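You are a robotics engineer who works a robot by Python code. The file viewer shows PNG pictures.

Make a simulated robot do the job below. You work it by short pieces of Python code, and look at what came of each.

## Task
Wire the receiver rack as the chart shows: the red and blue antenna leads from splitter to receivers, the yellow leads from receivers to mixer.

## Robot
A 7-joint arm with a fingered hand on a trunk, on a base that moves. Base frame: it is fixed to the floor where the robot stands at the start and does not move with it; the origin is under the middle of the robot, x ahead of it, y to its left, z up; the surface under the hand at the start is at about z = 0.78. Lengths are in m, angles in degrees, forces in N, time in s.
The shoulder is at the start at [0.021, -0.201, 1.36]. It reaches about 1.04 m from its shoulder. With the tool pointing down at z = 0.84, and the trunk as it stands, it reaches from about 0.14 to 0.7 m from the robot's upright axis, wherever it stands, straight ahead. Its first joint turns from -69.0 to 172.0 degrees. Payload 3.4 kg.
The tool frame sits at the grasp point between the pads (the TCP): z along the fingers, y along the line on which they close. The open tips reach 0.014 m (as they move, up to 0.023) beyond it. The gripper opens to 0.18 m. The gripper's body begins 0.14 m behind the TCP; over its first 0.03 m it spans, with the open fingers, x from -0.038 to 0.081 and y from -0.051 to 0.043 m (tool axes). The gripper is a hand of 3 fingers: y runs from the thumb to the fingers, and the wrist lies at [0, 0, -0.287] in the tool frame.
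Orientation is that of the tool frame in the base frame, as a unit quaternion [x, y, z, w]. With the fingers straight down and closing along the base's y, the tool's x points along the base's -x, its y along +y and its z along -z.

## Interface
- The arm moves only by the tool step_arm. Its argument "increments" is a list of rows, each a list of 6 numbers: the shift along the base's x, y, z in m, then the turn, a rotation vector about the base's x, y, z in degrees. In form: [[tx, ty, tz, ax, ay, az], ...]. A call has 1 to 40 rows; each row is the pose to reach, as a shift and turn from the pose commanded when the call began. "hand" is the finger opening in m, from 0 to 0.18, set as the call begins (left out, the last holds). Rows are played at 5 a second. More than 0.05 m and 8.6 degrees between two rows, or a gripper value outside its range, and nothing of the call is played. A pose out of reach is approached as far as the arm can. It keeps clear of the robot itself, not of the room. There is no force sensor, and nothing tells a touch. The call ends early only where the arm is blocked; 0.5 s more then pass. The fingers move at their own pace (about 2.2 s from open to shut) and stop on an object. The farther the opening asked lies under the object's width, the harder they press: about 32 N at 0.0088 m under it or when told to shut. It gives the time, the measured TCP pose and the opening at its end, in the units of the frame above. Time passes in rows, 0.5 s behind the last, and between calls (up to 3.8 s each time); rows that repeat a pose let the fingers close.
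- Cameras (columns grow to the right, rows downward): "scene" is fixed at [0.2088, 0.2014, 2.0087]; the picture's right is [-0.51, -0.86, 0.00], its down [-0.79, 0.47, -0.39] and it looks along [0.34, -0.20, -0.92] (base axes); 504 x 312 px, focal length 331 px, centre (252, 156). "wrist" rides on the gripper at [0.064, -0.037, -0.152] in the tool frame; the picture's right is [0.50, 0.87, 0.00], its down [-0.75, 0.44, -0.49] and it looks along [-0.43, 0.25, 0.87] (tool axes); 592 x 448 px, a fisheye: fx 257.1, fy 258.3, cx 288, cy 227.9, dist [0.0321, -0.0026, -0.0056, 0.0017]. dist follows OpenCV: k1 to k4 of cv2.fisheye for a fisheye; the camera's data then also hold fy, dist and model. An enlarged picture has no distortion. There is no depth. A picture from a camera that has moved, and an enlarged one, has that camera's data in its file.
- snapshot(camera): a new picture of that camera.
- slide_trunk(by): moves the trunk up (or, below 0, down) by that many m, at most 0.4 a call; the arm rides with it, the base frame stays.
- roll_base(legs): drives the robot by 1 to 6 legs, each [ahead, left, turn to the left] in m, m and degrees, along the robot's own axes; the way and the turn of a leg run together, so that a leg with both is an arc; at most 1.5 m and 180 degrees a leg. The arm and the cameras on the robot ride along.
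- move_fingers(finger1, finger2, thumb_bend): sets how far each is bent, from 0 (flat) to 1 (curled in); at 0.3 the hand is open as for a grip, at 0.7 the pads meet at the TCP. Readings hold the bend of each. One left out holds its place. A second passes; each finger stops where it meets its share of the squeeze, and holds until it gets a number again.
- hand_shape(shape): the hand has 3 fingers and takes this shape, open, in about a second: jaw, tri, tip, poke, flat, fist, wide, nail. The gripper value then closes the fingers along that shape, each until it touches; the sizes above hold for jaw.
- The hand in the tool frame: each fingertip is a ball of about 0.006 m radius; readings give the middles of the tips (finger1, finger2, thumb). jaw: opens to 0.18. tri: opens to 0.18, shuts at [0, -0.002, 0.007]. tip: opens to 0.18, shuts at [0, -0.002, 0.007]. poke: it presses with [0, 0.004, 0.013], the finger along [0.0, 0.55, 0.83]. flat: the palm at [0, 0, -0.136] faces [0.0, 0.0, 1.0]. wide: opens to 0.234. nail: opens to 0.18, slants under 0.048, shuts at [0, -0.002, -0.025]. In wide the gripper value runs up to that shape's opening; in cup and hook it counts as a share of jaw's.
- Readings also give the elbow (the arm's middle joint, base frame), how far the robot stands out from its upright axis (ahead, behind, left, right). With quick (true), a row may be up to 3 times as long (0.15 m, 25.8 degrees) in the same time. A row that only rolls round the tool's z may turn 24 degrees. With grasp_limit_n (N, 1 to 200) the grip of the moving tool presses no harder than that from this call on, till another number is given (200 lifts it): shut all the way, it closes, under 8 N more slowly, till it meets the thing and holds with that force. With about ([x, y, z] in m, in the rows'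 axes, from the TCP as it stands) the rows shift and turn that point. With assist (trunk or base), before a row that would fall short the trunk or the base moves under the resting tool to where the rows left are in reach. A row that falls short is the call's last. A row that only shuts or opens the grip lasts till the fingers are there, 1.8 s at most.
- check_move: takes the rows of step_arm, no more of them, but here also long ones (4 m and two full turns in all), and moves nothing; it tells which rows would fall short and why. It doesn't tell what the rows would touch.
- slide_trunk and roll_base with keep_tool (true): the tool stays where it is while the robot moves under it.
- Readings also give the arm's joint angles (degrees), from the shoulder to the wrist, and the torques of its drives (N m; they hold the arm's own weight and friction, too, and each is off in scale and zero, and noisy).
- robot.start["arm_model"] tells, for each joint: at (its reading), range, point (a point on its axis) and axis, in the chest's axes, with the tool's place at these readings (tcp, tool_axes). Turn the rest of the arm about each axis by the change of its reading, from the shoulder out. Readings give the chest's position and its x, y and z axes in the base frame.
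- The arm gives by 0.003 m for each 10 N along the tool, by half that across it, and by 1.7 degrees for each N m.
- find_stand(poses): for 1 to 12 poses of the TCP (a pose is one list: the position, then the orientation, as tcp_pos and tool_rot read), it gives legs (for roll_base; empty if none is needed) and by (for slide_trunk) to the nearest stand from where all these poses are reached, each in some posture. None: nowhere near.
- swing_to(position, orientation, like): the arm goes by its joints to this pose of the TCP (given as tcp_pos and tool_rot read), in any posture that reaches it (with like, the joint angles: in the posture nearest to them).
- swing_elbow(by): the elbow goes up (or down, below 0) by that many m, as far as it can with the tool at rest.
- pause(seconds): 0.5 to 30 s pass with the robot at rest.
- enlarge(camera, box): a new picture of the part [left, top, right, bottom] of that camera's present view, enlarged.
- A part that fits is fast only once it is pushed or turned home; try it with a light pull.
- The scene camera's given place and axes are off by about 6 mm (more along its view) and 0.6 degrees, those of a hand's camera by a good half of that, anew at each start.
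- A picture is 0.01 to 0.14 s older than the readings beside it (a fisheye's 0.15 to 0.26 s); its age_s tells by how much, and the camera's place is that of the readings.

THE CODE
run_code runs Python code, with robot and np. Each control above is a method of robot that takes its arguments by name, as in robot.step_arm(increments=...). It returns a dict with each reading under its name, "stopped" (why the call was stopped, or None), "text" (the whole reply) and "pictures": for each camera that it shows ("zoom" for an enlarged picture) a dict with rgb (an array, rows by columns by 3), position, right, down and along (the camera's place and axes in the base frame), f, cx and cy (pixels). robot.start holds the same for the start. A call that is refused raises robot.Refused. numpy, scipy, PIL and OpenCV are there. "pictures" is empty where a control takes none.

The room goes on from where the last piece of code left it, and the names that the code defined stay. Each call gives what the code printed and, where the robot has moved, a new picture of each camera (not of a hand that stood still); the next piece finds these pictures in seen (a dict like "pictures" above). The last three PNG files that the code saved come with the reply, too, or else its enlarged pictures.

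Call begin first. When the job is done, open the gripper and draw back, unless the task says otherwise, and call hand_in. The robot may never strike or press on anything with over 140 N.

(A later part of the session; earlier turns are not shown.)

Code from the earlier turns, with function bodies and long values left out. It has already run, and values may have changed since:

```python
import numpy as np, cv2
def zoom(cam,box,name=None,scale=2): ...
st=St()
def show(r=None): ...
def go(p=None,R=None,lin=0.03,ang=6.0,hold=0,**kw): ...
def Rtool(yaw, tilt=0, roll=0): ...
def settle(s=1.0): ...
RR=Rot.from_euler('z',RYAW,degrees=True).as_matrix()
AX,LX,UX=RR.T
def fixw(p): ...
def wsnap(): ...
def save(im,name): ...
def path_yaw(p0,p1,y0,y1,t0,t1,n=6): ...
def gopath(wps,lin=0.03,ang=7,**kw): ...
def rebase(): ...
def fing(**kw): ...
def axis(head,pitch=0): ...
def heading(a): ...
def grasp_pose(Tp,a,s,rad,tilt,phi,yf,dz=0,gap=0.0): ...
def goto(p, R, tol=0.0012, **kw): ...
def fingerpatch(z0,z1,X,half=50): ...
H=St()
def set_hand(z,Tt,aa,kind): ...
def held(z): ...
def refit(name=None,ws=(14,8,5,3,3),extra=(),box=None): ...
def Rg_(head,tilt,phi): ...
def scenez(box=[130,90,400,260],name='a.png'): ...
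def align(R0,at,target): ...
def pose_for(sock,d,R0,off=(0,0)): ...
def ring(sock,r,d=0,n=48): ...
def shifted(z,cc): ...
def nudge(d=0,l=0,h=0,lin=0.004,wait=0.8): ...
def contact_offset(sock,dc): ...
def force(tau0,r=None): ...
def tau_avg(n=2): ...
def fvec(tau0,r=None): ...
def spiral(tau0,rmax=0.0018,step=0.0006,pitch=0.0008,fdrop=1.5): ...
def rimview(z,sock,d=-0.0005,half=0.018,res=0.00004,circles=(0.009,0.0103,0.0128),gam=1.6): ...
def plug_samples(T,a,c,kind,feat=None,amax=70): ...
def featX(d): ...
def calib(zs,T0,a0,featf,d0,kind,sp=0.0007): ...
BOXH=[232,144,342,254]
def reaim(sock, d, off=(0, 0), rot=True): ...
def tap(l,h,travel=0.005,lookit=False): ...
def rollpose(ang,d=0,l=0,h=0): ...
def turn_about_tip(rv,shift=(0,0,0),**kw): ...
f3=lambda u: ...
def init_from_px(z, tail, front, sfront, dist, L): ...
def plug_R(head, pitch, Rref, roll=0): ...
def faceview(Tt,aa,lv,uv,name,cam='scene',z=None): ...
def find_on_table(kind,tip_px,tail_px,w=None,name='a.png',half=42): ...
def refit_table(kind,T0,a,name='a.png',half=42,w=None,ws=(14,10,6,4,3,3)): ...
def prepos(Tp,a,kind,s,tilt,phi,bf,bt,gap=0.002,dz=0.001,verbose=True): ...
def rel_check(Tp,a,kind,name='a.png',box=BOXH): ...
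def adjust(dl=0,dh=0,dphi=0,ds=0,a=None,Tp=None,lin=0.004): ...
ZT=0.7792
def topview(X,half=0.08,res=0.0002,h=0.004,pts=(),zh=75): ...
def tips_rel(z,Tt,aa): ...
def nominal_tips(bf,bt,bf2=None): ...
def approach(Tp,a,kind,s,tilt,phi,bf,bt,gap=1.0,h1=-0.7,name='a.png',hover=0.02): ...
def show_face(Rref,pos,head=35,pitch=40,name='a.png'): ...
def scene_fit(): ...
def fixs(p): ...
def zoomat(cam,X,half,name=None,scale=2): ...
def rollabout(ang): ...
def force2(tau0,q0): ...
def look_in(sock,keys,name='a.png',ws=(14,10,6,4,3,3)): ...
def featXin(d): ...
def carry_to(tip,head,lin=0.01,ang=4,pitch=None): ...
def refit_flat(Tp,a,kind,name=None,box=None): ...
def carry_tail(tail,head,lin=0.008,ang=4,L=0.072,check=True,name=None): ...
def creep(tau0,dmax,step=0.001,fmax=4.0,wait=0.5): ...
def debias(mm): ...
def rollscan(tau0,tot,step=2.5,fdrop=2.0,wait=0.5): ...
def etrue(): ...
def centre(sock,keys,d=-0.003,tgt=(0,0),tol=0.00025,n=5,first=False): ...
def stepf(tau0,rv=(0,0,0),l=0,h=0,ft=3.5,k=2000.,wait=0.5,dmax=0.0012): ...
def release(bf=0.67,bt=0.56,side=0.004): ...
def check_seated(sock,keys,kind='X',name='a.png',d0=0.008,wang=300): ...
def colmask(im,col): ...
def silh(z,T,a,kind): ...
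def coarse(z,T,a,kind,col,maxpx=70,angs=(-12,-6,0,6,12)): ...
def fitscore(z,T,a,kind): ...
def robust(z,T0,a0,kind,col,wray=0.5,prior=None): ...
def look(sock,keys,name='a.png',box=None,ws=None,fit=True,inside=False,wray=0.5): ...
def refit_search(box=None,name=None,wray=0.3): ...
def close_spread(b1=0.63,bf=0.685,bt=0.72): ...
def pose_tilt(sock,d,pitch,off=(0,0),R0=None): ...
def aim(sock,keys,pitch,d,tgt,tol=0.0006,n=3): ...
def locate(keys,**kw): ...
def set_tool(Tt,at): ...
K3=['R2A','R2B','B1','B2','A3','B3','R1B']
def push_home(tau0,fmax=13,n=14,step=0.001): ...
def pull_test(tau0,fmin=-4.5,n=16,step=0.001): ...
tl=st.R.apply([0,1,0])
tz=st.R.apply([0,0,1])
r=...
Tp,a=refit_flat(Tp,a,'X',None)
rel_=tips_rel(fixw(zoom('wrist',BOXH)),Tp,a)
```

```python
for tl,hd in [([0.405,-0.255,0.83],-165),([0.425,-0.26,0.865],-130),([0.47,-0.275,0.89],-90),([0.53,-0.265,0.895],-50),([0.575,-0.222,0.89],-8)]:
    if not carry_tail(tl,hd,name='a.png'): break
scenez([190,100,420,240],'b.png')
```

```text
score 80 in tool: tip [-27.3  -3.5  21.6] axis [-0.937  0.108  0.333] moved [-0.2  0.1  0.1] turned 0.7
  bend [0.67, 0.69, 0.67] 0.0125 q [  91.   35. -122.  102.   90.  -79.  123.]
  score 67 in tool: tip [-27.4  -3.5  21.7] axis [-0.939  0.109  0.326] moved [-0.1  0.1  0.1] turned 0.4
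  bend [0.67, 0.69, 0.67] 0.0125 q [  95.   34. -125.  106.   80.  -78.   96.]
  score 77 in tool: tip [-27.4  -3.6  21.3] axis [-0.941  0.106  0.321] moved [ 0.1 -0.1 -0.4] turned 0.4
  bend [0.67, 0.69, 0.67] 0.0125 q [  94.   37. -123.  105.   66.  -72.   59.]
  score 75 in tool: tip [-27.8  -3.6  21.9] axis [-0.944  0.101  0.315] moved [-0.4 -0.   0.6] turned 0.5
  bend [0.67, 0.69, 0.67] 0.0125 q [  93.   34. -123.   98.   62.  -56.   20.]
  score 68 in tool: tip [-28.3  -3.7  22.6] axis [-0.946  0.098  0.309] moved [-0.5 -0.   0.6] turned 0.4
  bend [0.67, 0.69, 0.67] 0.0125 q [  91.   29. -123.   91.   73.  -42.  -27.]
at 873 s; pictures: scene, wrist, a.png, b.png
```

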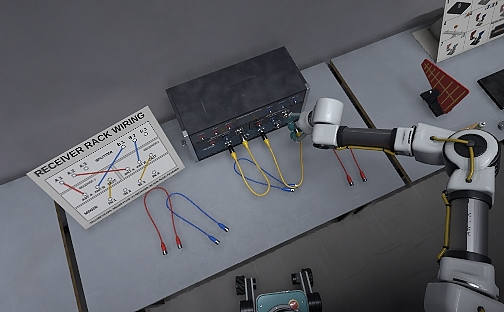

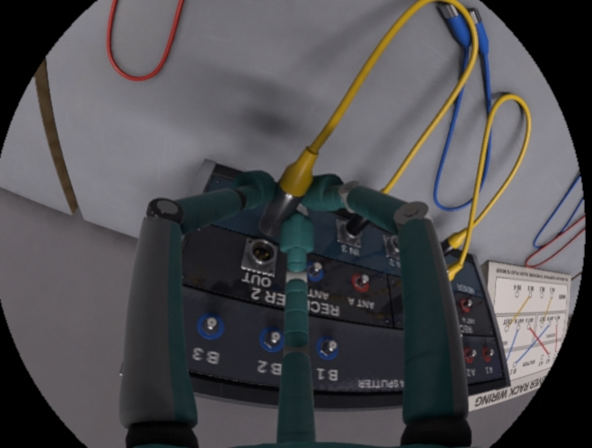

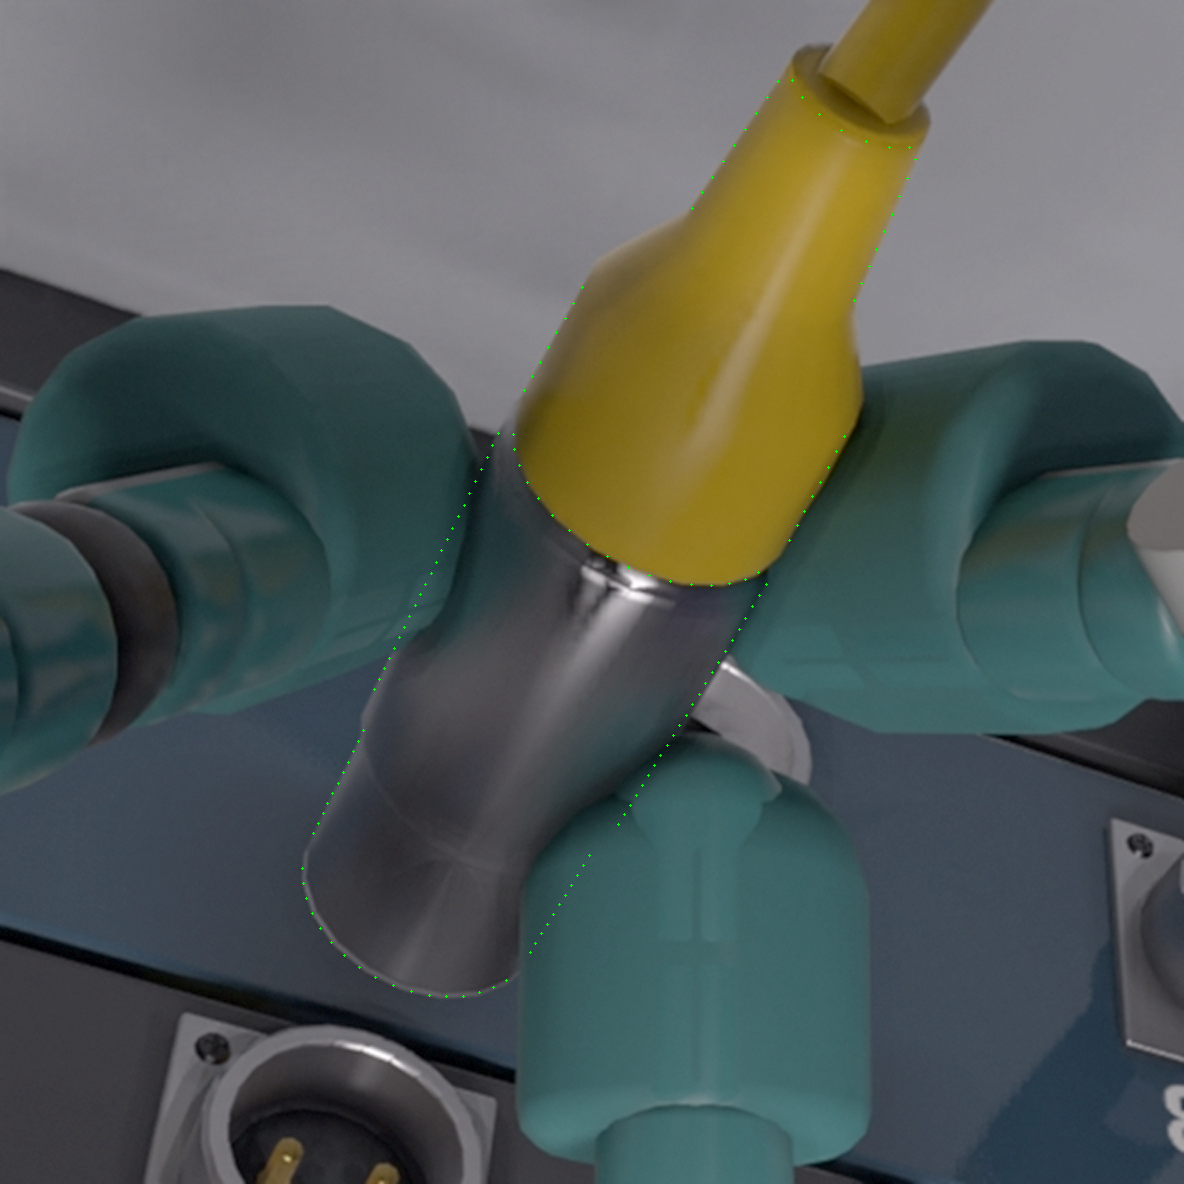

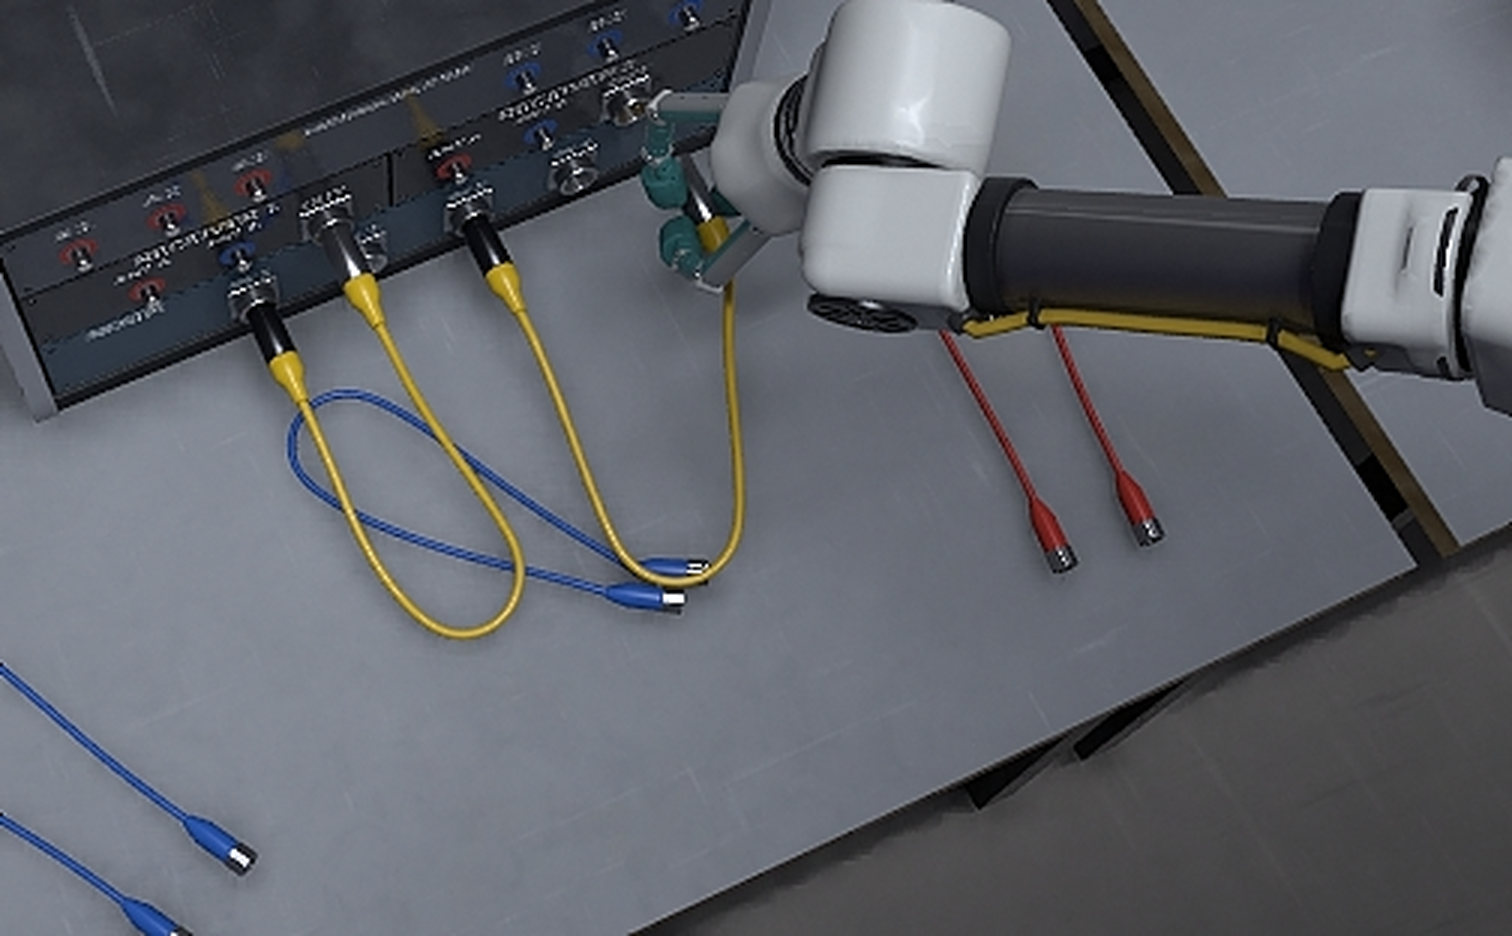

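```python
K4=['R2B','B3','B2','R2A','B1']; H.bias=1.7
p,R=pose_tilt('R2O',-0.035,15); gopath([(p,R)],lin=0.012,ang=4); settle(0.6); rebase()
p,R=pose_tilt('R2O',-0.011,15,(0,0.0015)); go(p,R,lin=0.008); settle(0.8)
aim('R2O',K4,15,-0.005,(0,0.0015),tol=0.0005); tau0=tau_avg()
creep(tau0,0.010,fmax=1.8); look('R2O',K4,wray=1.0); print(fvec(tau0).round(1),H.Tt,H.at)
```

```text
true (d,l,h) [-9.73 -0.29  1.41] yaw 0.1 pitch 14.4 | shift [-1.42 -0.3   0.65] turn 0.3 score 69
  true (d,l,h) [-6.08  0.24  2.45] yaw 0.2 pitch 14.3 | shift [-0.48 -0.03  0.25] turn 0.2 score 70
  true (d,l,h) [-4.6   0.38  1.23] yaw 0.2 pitch 14.4 | shift [-0.05 -0.01  0.04] turn 0.0 score 71
  creep F [0.4, -0.1, 0.1, 0.2, 1.6, 2.6]
  true (d,l,h) [0.57 0.23 1.55] yaw -0.8 pitch 16.3 | shift [-0.15 -0.55  0.53] turn 2.2 score 78
[1.3 1.3 0.2] [-0.0274 -0.0045  0.0201] [-0.9554  0.0886  0.2817]
at 889 s; pictures: scene, wrist, a.png
```

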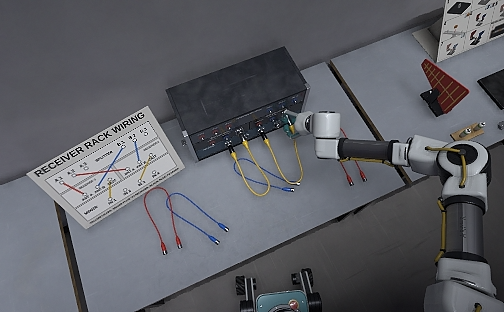

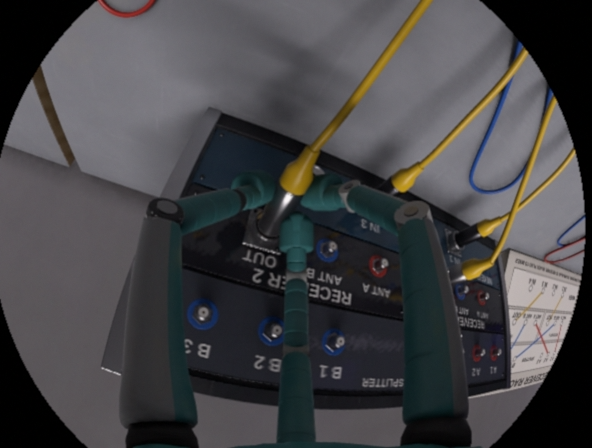

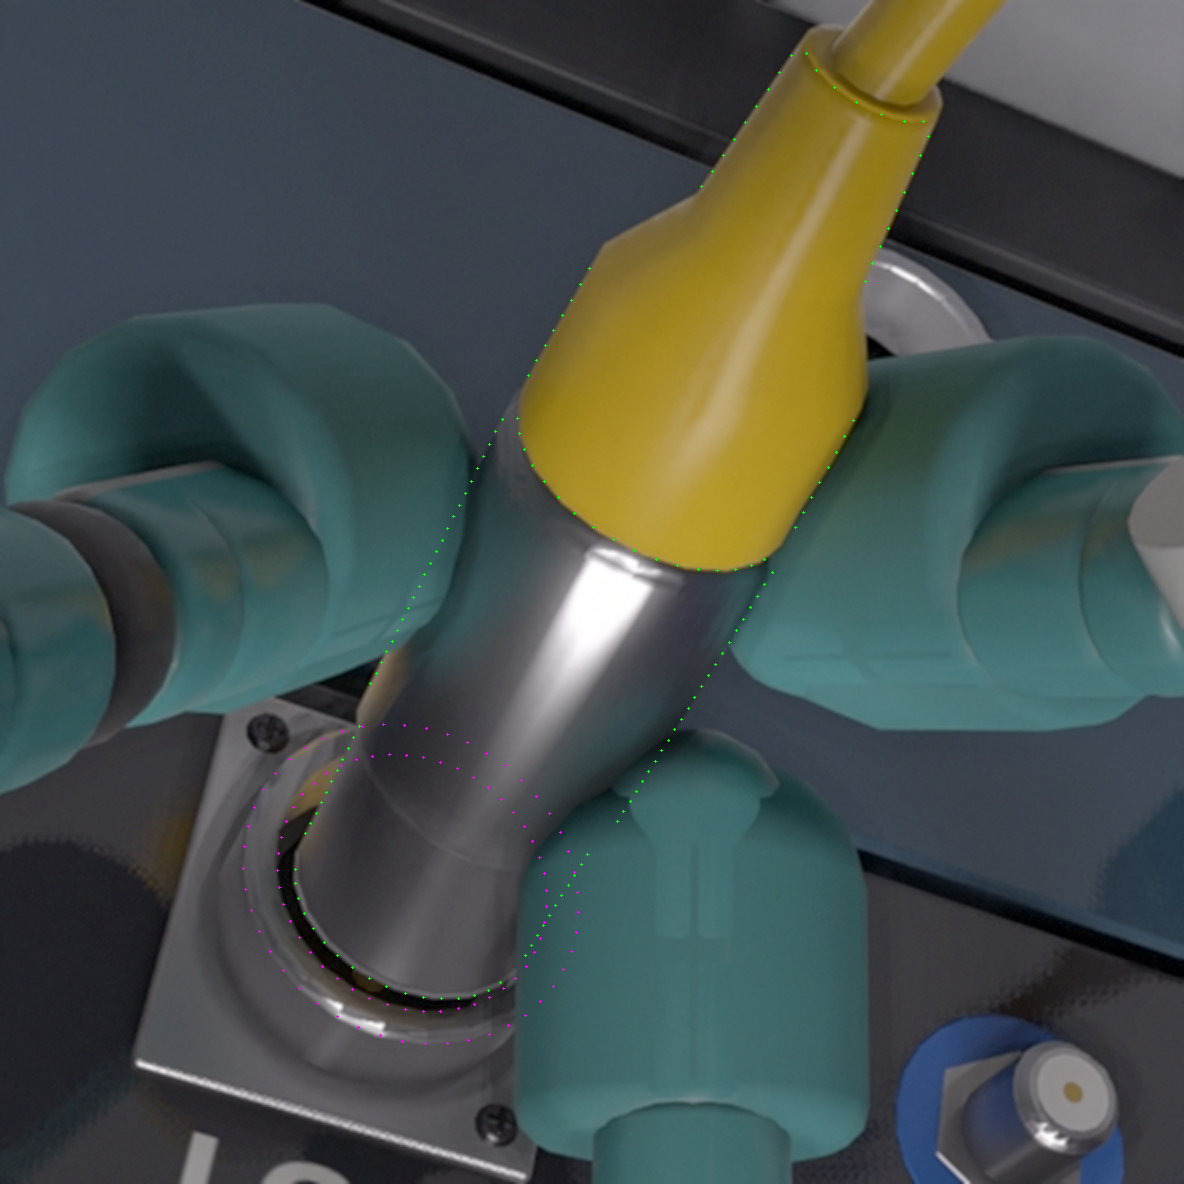

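```python
tot=0
for l,h in [(0.0003,-0.0008),(-0.0007,-0.0008),(0.0005,-0.0006)]:
    dd,f=stepf(tau0,l=l,h=h,ft=3.0); tot+=dd; print('down',round(tot*1000,1),round(f,1),fvec(tau0).round(1))
look('R2O',K4,None,wray=1.0)
for i in range(5):
    dd,f=stepf(tau0,rv=LX*2.5,ft=3.5,h=-0.0001); tot+=dd; print('level',round(tot*1000,1),round(f,1),fvec(tau0).round(1))
look('R2O',K4,wray=1.0,inside=True); print('hand tilt',np.degrees(np.arcsin(st.R.apply([0,0,1])@AX)))
```

```text
down 0.2 2.7 [ 2.7  0.9 -0.7]
down 0.4 3.3 [ 3.   0.7 -0.2]
down 0.2 2.0 [ 2.1  0.7 -0.6]
  true (d,l,h) [0.84 0.11 1.5 ] yaw 0.1 pitch 18.0 | shift [-0.48  0.29  0.76] turn 2.1 score 77
level 1.0 3.3 [ 4.   0.4 -1.1]
level 1.1 3.6 [ 6.  -0.5 -2.4]
level 1.0 3.7 [ 5.8  0.3 -2.9]
level 0.9 4.2 [ 5.2 -0.3 -1.2]
level 0.5 2.6 [ 3.4 -0.  -1.3]
  true (d,l,h) [ 1.19 -0.29  2.28] yaw -0.8 pitch 10.6 | shift [-0.08 -0.29  2.13] turn 4.7 score 49
hand tilt 20.516525242342077
at 898 s; pictures: scene, wrist, a.png
```

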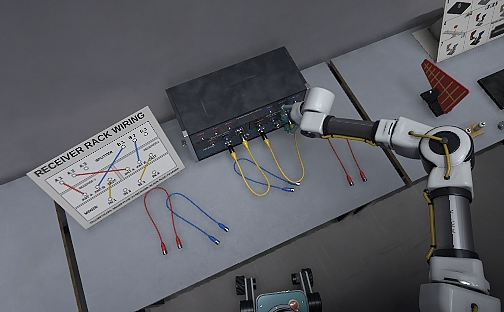

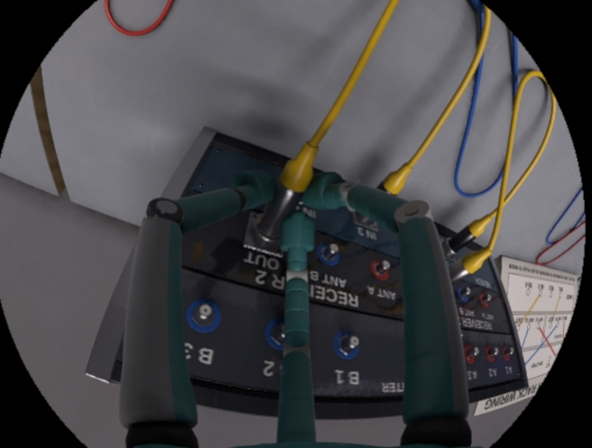

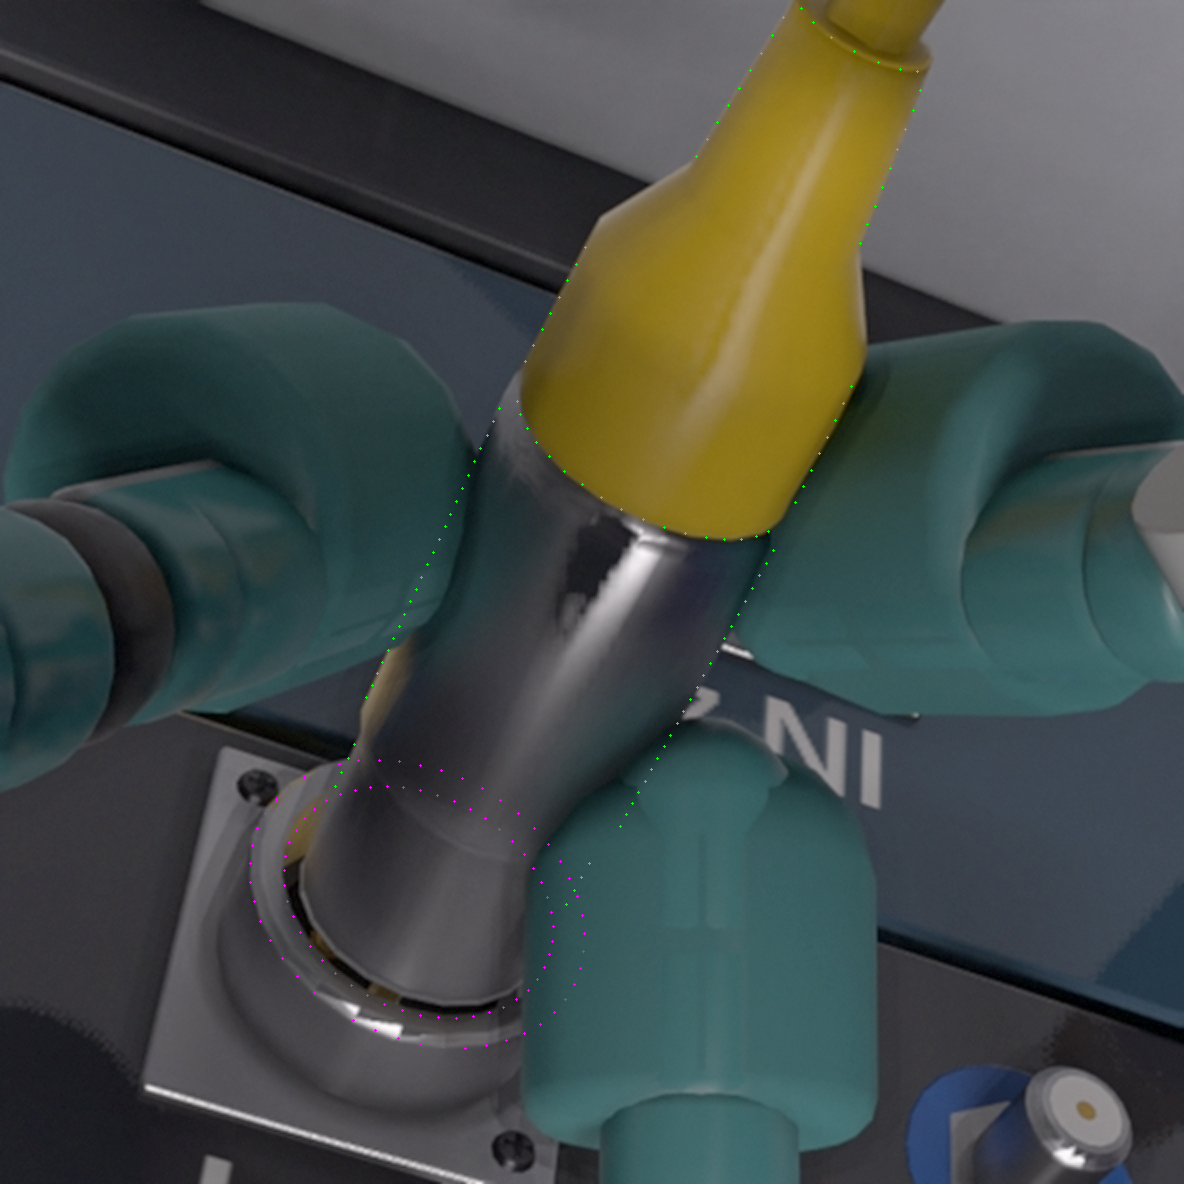

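```python
nudge(d=-0.006); look('R2O',K4,None,wray=0.2); print(H.Tt,H.at)
aim('R2O',K4,13,-0.004,(0,0.0006),tol=0.0004,n=4); tau0=tau_avg()
creep(tau0,0.010,fmax=2.2); look('R2O',K4,wray=1.0); print(fvec(tau0).round(1),H.Tt,H.at); print('hand tilt',np.degrees(np.arcsin(st.R.apply([0,0,1])@AX)))
```

```text
true (d,l,h) [-5.15  0.52  0.94] yaw 0.7 pitch 5.3 | shift [-1.19  0.51 -1.46] turn 5.5 score 64
[-0.0264 -0.0039  0.0182] [-0.9574  0.1169  0.264 ]
  true (d,l,h) [-5.23  0.51  1.  ] yaw 0.7 pitch 5.3 | shift [-0.08 -0.01  0.06] turn 0.0 score 64
  true (d,l,h) [-4.53  1.06  0.91] yaw -0.1 pitch 13.2 | shift [ 1.25  0.23 -0.72] turn 0.4 score 63
  true (d,l,h) [-4.32 -0.59  1.47] yaw 0.1 pitch 12.8 | shift [-1.03 -0.18  0.58] turn 0.4 score 59
  true (d,l,h) [-4.   -0.1   0.35] yaw 0.1 pitch 12.8 | shift [-0.07 -0.04  0.03] turn 0.1 score 63
  creep F [-0.2, -0.1, 0.2, 2.6]
  true (d,l,h) [-2.43 -0.   -0.52] yaw 0.1 pitch 13.4 | shift [-0.49 -0.03  0.16] turn 0.6 score 63
[ 3.3  0.1 -0.8] [-0.0261 -0.004   0.0179] [-0.9598  0.1198  0.2539]
hand tilt 28.21603968141167
at 910 s; pictures: scene, wrist, a.png
```

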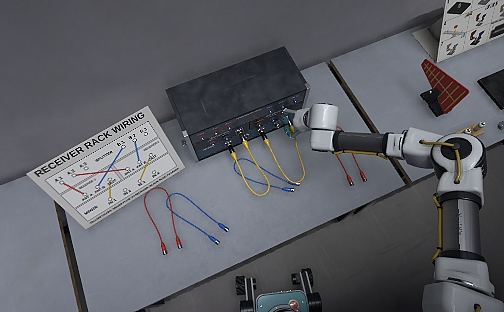

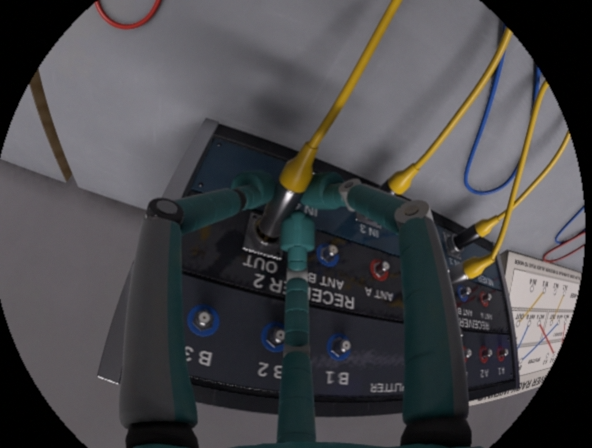

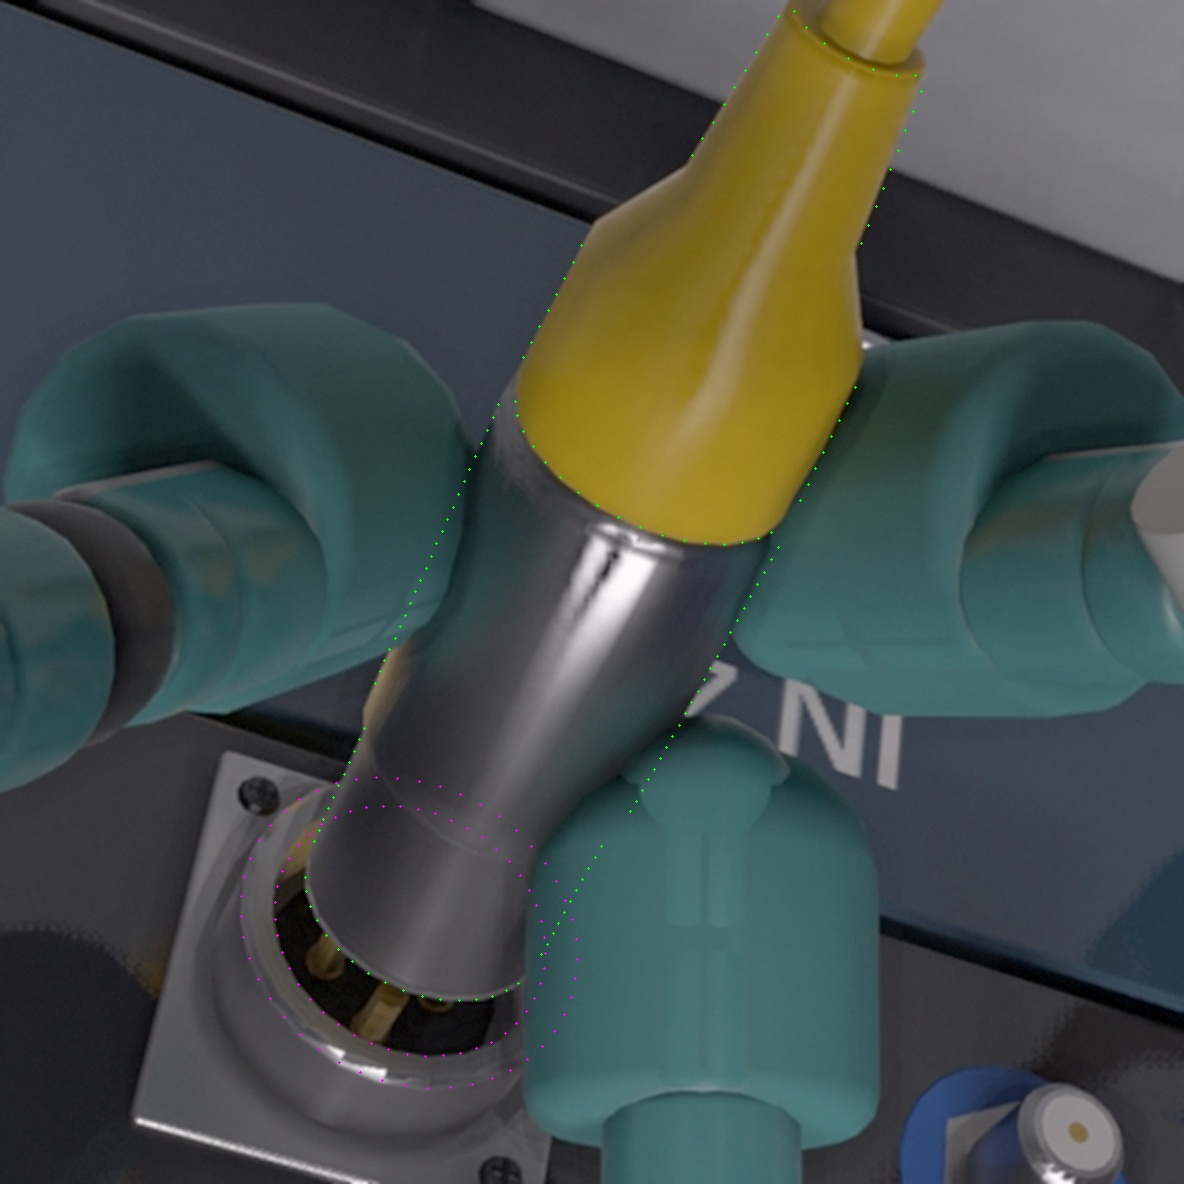

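```python
for i in range(7):
    nudge(h=0.0005,wait=0.5); f=force(tau0); print(round(f,1),fvec(tau0).round(1))
    if f<0.8: break
creep(tau0,0.006,fmax=2.5); look('R2O',K4,wray=1.0); print(fvec(tau0).round(1),H.Tt,H.at)
```

```text
3.3 [ 3.6 -0.4 -0. ]
3.3 [ 3.  -0.2  0.6]
3.7 [ 5.3 -0.6 -1.4]
3.3 [ 1.4 -0.   2.1]
3.2 [ 2.6 -0.   0.7]
0.3 [-0.4  0.   0.8]
  creep F [0.2, 3.6]
  true (d,l,h) [-0.51 -0.04  2.39] yaw 0.3 pitch 12.0 | shift [ 0.14  0.04 -0.8 ] turn 1.5 score 64
[ 3.9  0.4 -0.7] [-0.0258 -0.0041  0.0187] [-0.9527  0.1222  0.2784]
at 918 s; pictures: scene, wrist, a.png
```

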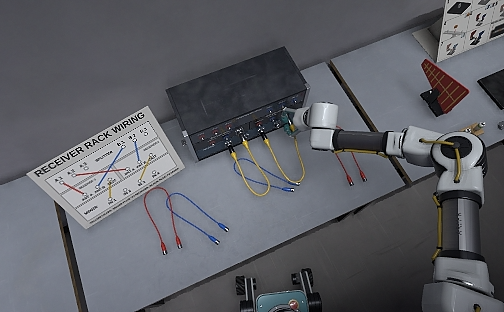

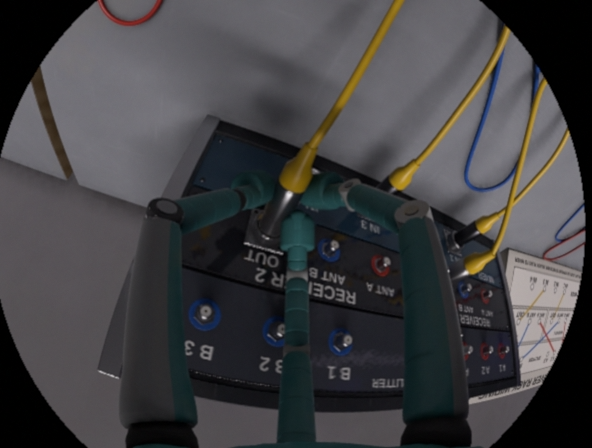

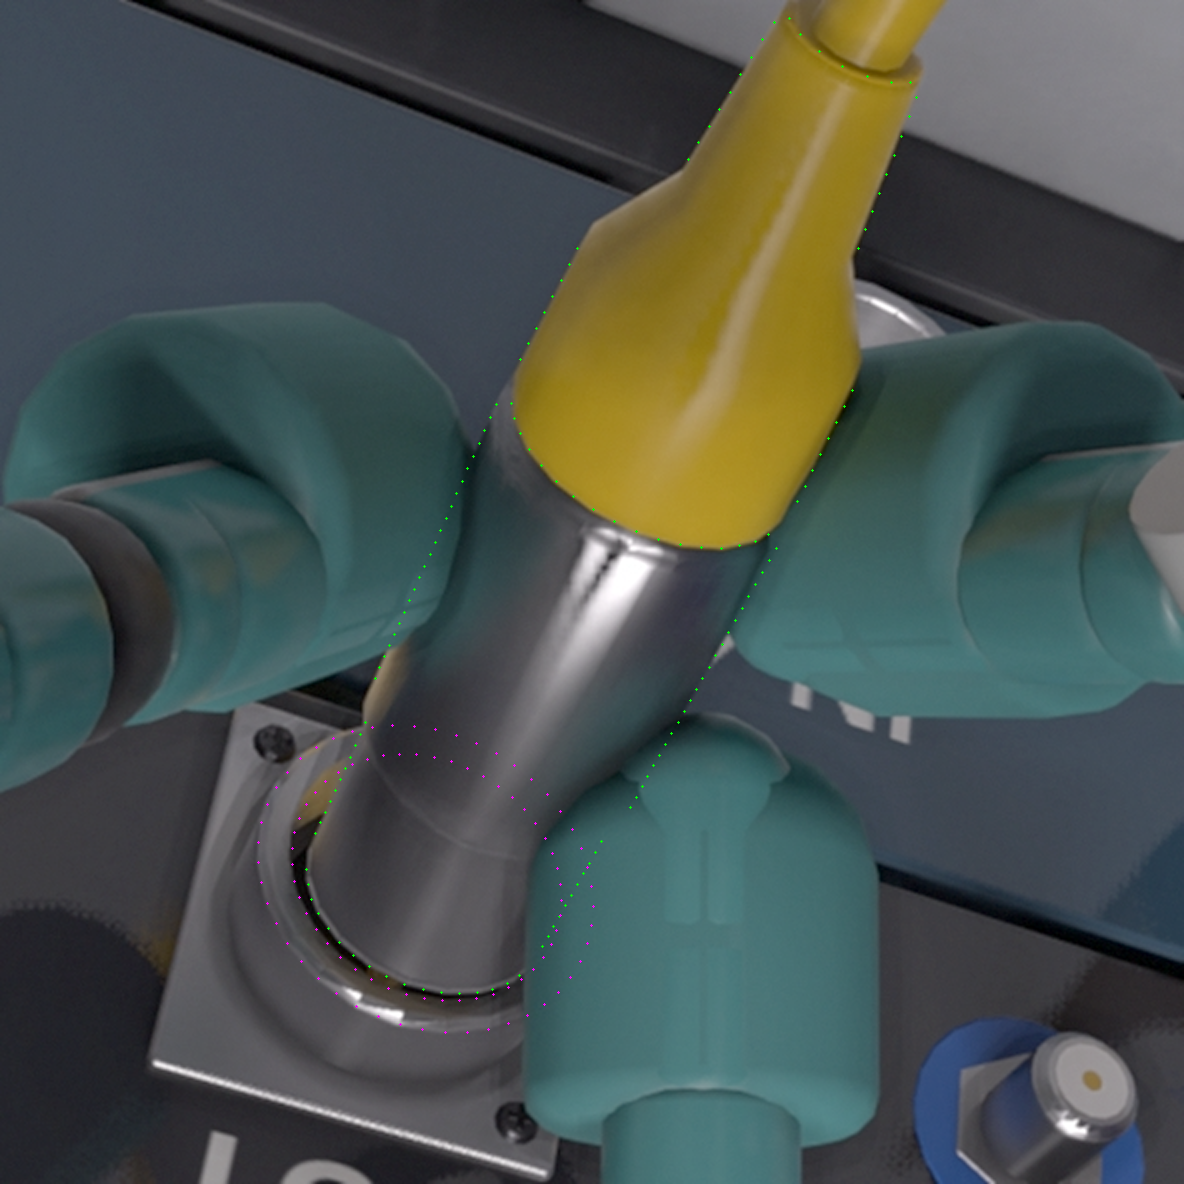

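```python
nudge(d=-0.0016,wait=0.5); print(force(tau0))
nudge(h=-0.0014,wait=0.5); nudge(h=-0.0012,wait=0.5); print(force(tau0),fvec(tau0).round(1)); look('R2O',K4,None,wray=1.0)
creep(tau0,0.007,fmax=3.0); look('R2O',K4,wray=1.0); print(fvec(tau0).round(1),H.Tt,H.at)
```

```text
1.8187633083090946
-0.1985506781753849 [ 0.4  0.4 -1. ]
  true (d,l,h) [0.13 0.12 1.09] yaw -0.9 pitch 15.8 | shift [ 0.88 -0.38  1.34] turn 4.1 score 69
  creep F [0.1, 3.6]
  true (d,l,h) [0.85 0.11 1.17] yaw -0.2 pitch 16.7 | shift [-0.65  0.37  0.2 ] turn 1.3 score 67
[ 3.9  0.2 -0.6] [-0.0267 -0.0039  0.0174] [-0.9732  0.1225  0.1946]
at 923 s; pictures: scene, wrist, a.png
```

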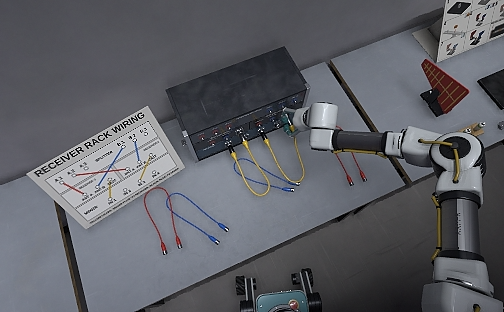

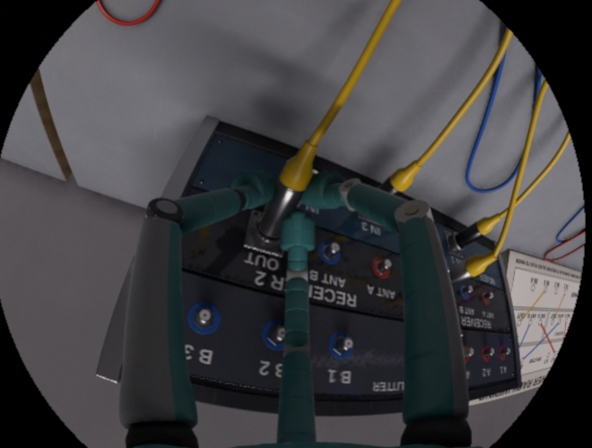

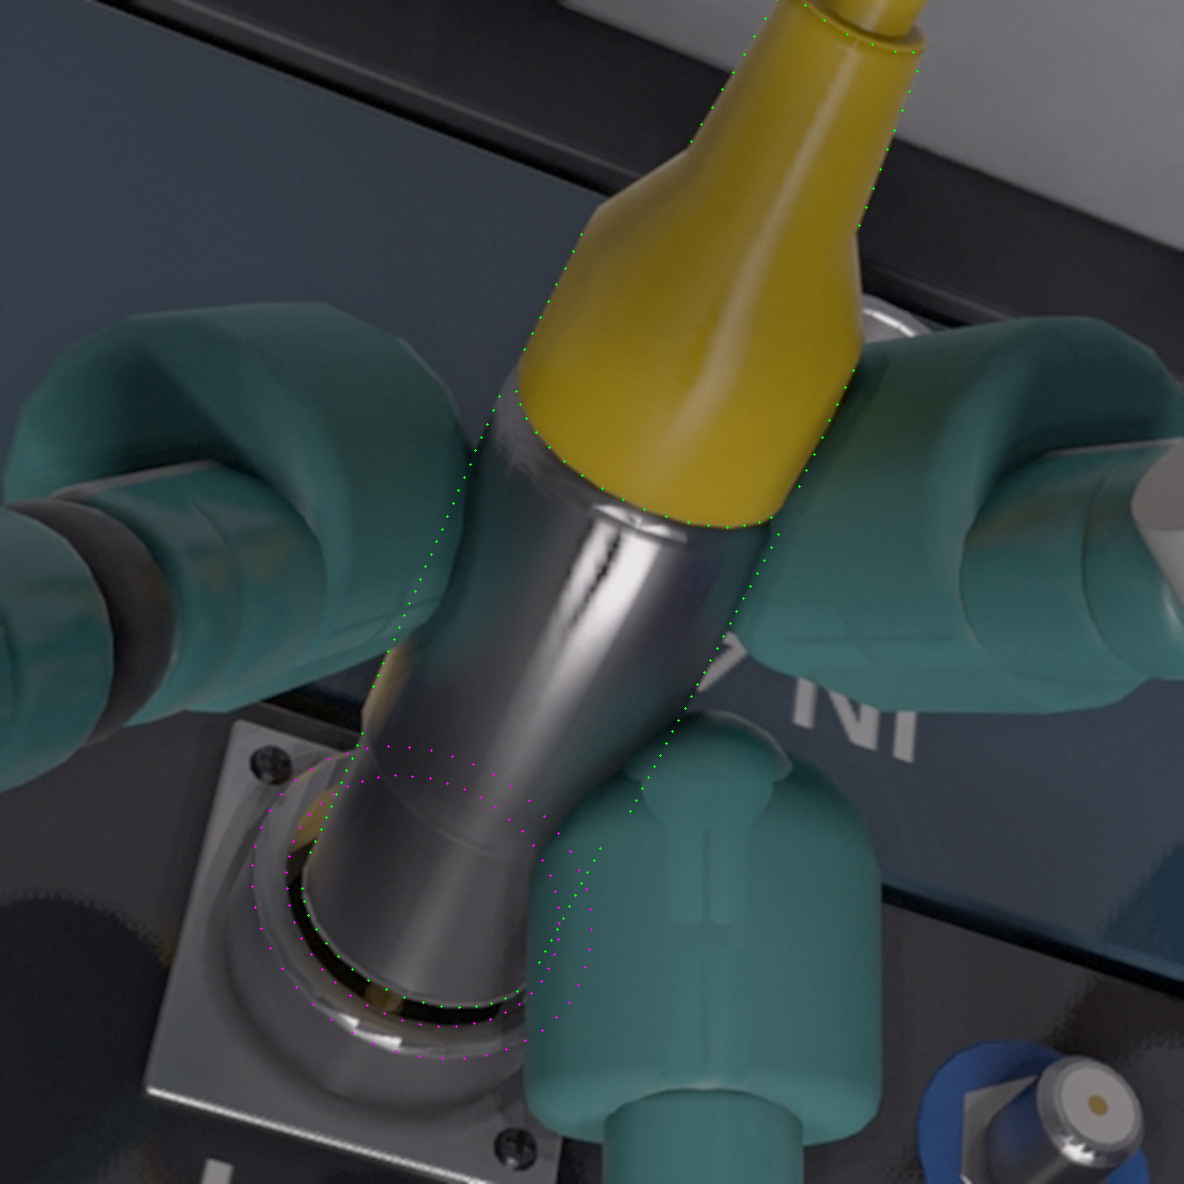

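```python
nudge(d=-0.009); look('R2O',K4,None,wray=0.2); print(H.Tt,H.at)
e=etrue(); go(st.p+RR@np.array([0,-e[1],-0.0245-e[2]]),lin=0.006); settle(0.5)
go(st.p+AX*(0.004-e[0]),lin=0.004); settle(0.6); tau0=tau_avg(); look('R2O',K4,None,wray=0.5)
for i in range(4):
    nudge(h=0.0025,wait=0.5); print(fvec(tau0).round(1)); look('R2O',K4,wray=0.3); eff=np.degrees(np.arcsin(H.at[2])); print('eff tilt',eff)
    if eff>24: break
```

```text
true (d,l,h) [-6.77 -0.07  0.96] yaw 0.1 pitch 13.1 | shift [-0.17 -0.01 -0.73] turn 3.8 score 64
[-0.0262 -0.004   0.018 ] [-0.9582  0.1201  0.2597]
  true (d,l,h) [  2.86  -0.26 -25.6 ] yaw 0.1 pitch 13.0 | shift [-0.05 -0.    0.05] turn 0.0 score 63
[ 0.7 -0.1 -0.2]
  true (d,l,h) [  3.37  -0.36 -23.09] yaw 0.1 pitch 13.0 | shift [-0.1  -0.03 -0.01] turn 0.2 score 63
eff tilt 15.197669513658754
[-0.4  0.2  1. ]
  true (d,l,h) [  2.88  -0.12 -21.22] yaw -0.1 pitch 11.9 | shift [ 0.   -0.1  -0.43] turn 1.2 score 60
eff tilt 16.33516613170533
[ 2.1  0.1 -0.4]
  true (d,l,h) [  5.45   0.53 -22.23] yaw 0.1 pitch 6.6 | shift [ 2.17  0.35 -3.93] turn 5.3 score 59
eff tilt 21.62495065961491
[1.3 0.  0.7]
  true (d,l,h) [  6.11   0.6  -21.48] yaw 0.3 pitch 1.1 | shift [-0.09  0.04 -2.39] turn 5.5 score 58
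eff tilt 27.100171063567142
at 935 s; pictures: scene, wrist, a.png
```

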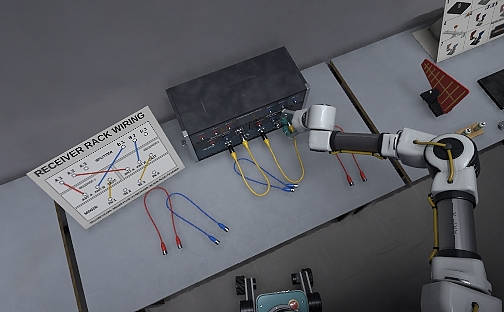

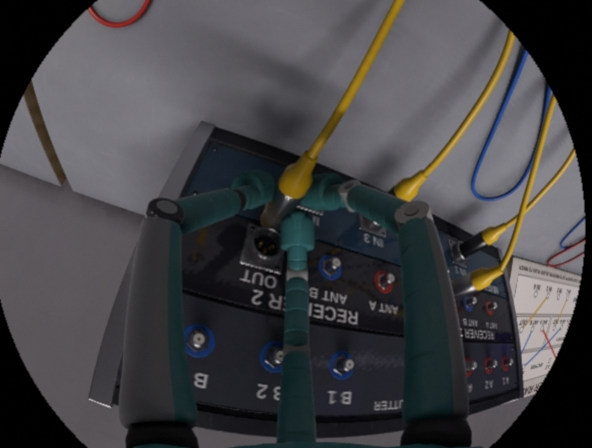

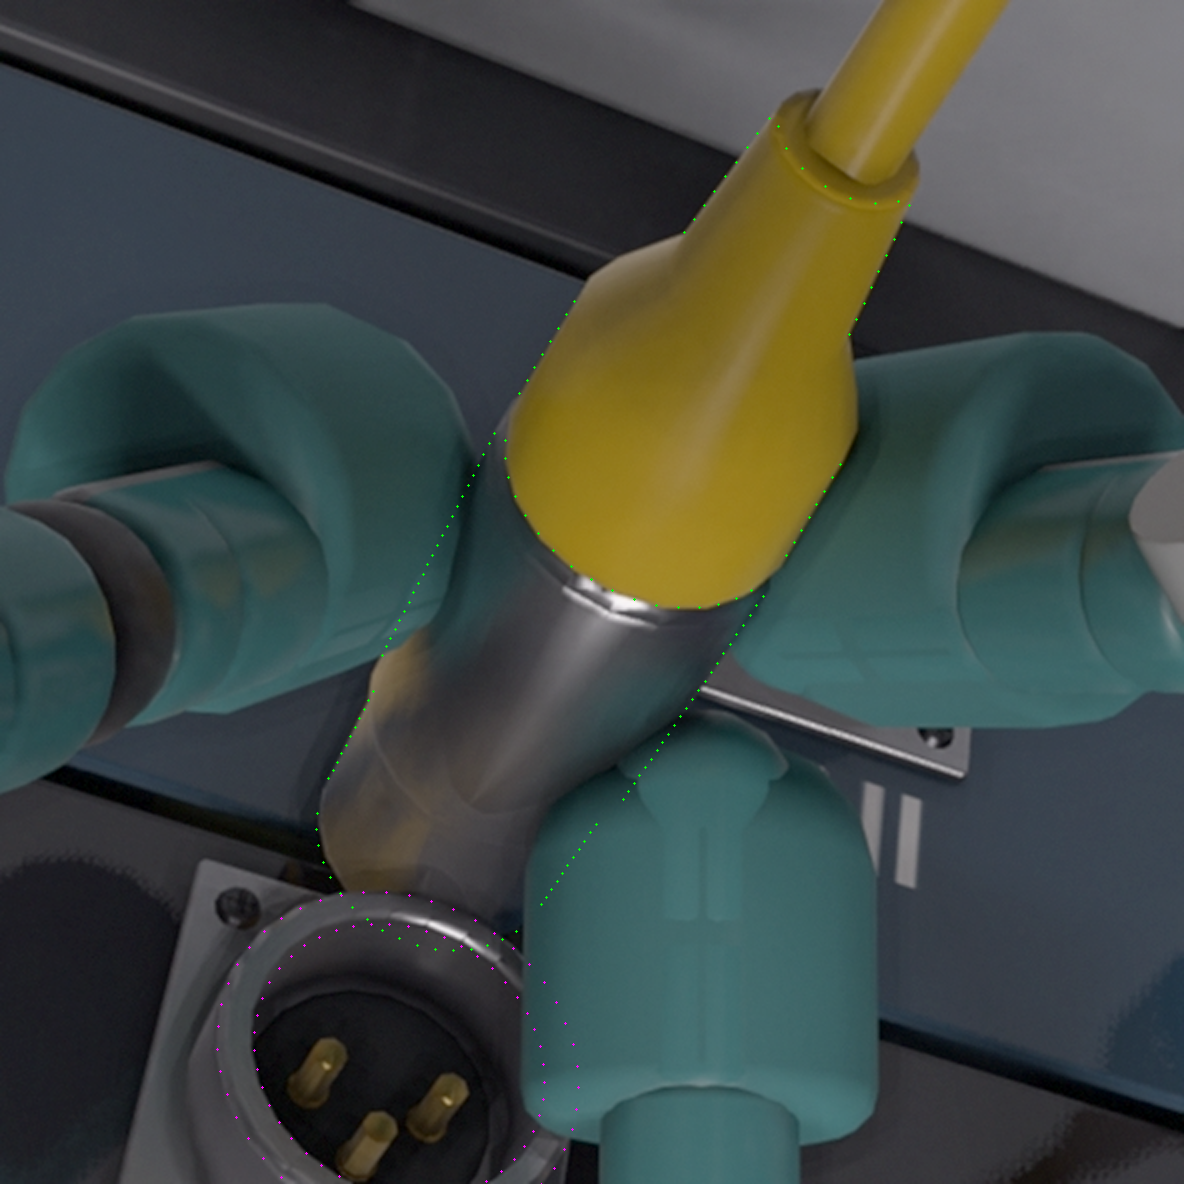

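```python
nudge(h=-0.001,wait=0.5); nudge(d=-0.014); look('R2O',K4,None,wray=0.2); print(H.Tt,H.at,np.degrees(np.arcsin(H.at[2])))
aim('R2O',K4,12,-0.005,(0,0.0016),tol=0.0005,n=4); tau0=tau_avg()
creep(tau0,0.010,fmax=1.5); look('R2O',K4,wray=1.0); print(fvec(tau0).round(1),H.Tt,H.at); print('hand tilt',np.degrees(np.arcsin(st.R.apply([0,0,1])@AX)))
```

```text
true (d,l,h) [ -7.33   0.59 -21.37] yaw -0.1 pitch 4.6 | shift [0.9  0.08 0.76] turn 3.4 score 61
[-0.026  -0.0041  0.0246] [-0.9106  0.0991  0.4013] 23.659394954934797
  true (d,l,h) [ -7.35   0.59 -21.36] yaw -0.1 pitch 4.6 | shift [-0.02 -0.01  0.01] turn 0.0 score 62
  true (d,l,h) [ -7.29   0.53 -20.36] yaw -0.1 pitch 12.1 | shift [-0.35 -0.06  0.2 ] turn 0.0 score 69
  true (d,l,h) [-5.83 -0.56  1.12] yaw -0.1 pitch 12.4 | shift [-0.25  0.01  0.26] turn 0.3 score 67
  true (d,l,h) [-5.31 -0.15  2.32] yaw -0.1 pitch 12.5 | shift [-0.04 -0.03  0.05] turn 0.1 score 70
  true (d,l,h) [-5.61 -0.28  1.81] yaw -0.0 pitch 12.5 | shift [-0.01  0.02  0.02] turn 0.0 score 68
  creep F [0.2, 0.7, -0.7, 0.2, 0.6, 0.5, 2.7]
  true (d,l,h) [ 0.97 -0.    1.36] yaw -1.0 pitch 16.0 | shift [-0.61 -0.59  1.52] turn 3.7 score 74
[1.3 1.1 0.4] [-0.0262 -0.0046  0.0221] [-0.9376  0.0917  0.3355]
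hand tilt 35.56183677655673
at 955 s; pictures: scene, wrist, a.png
```

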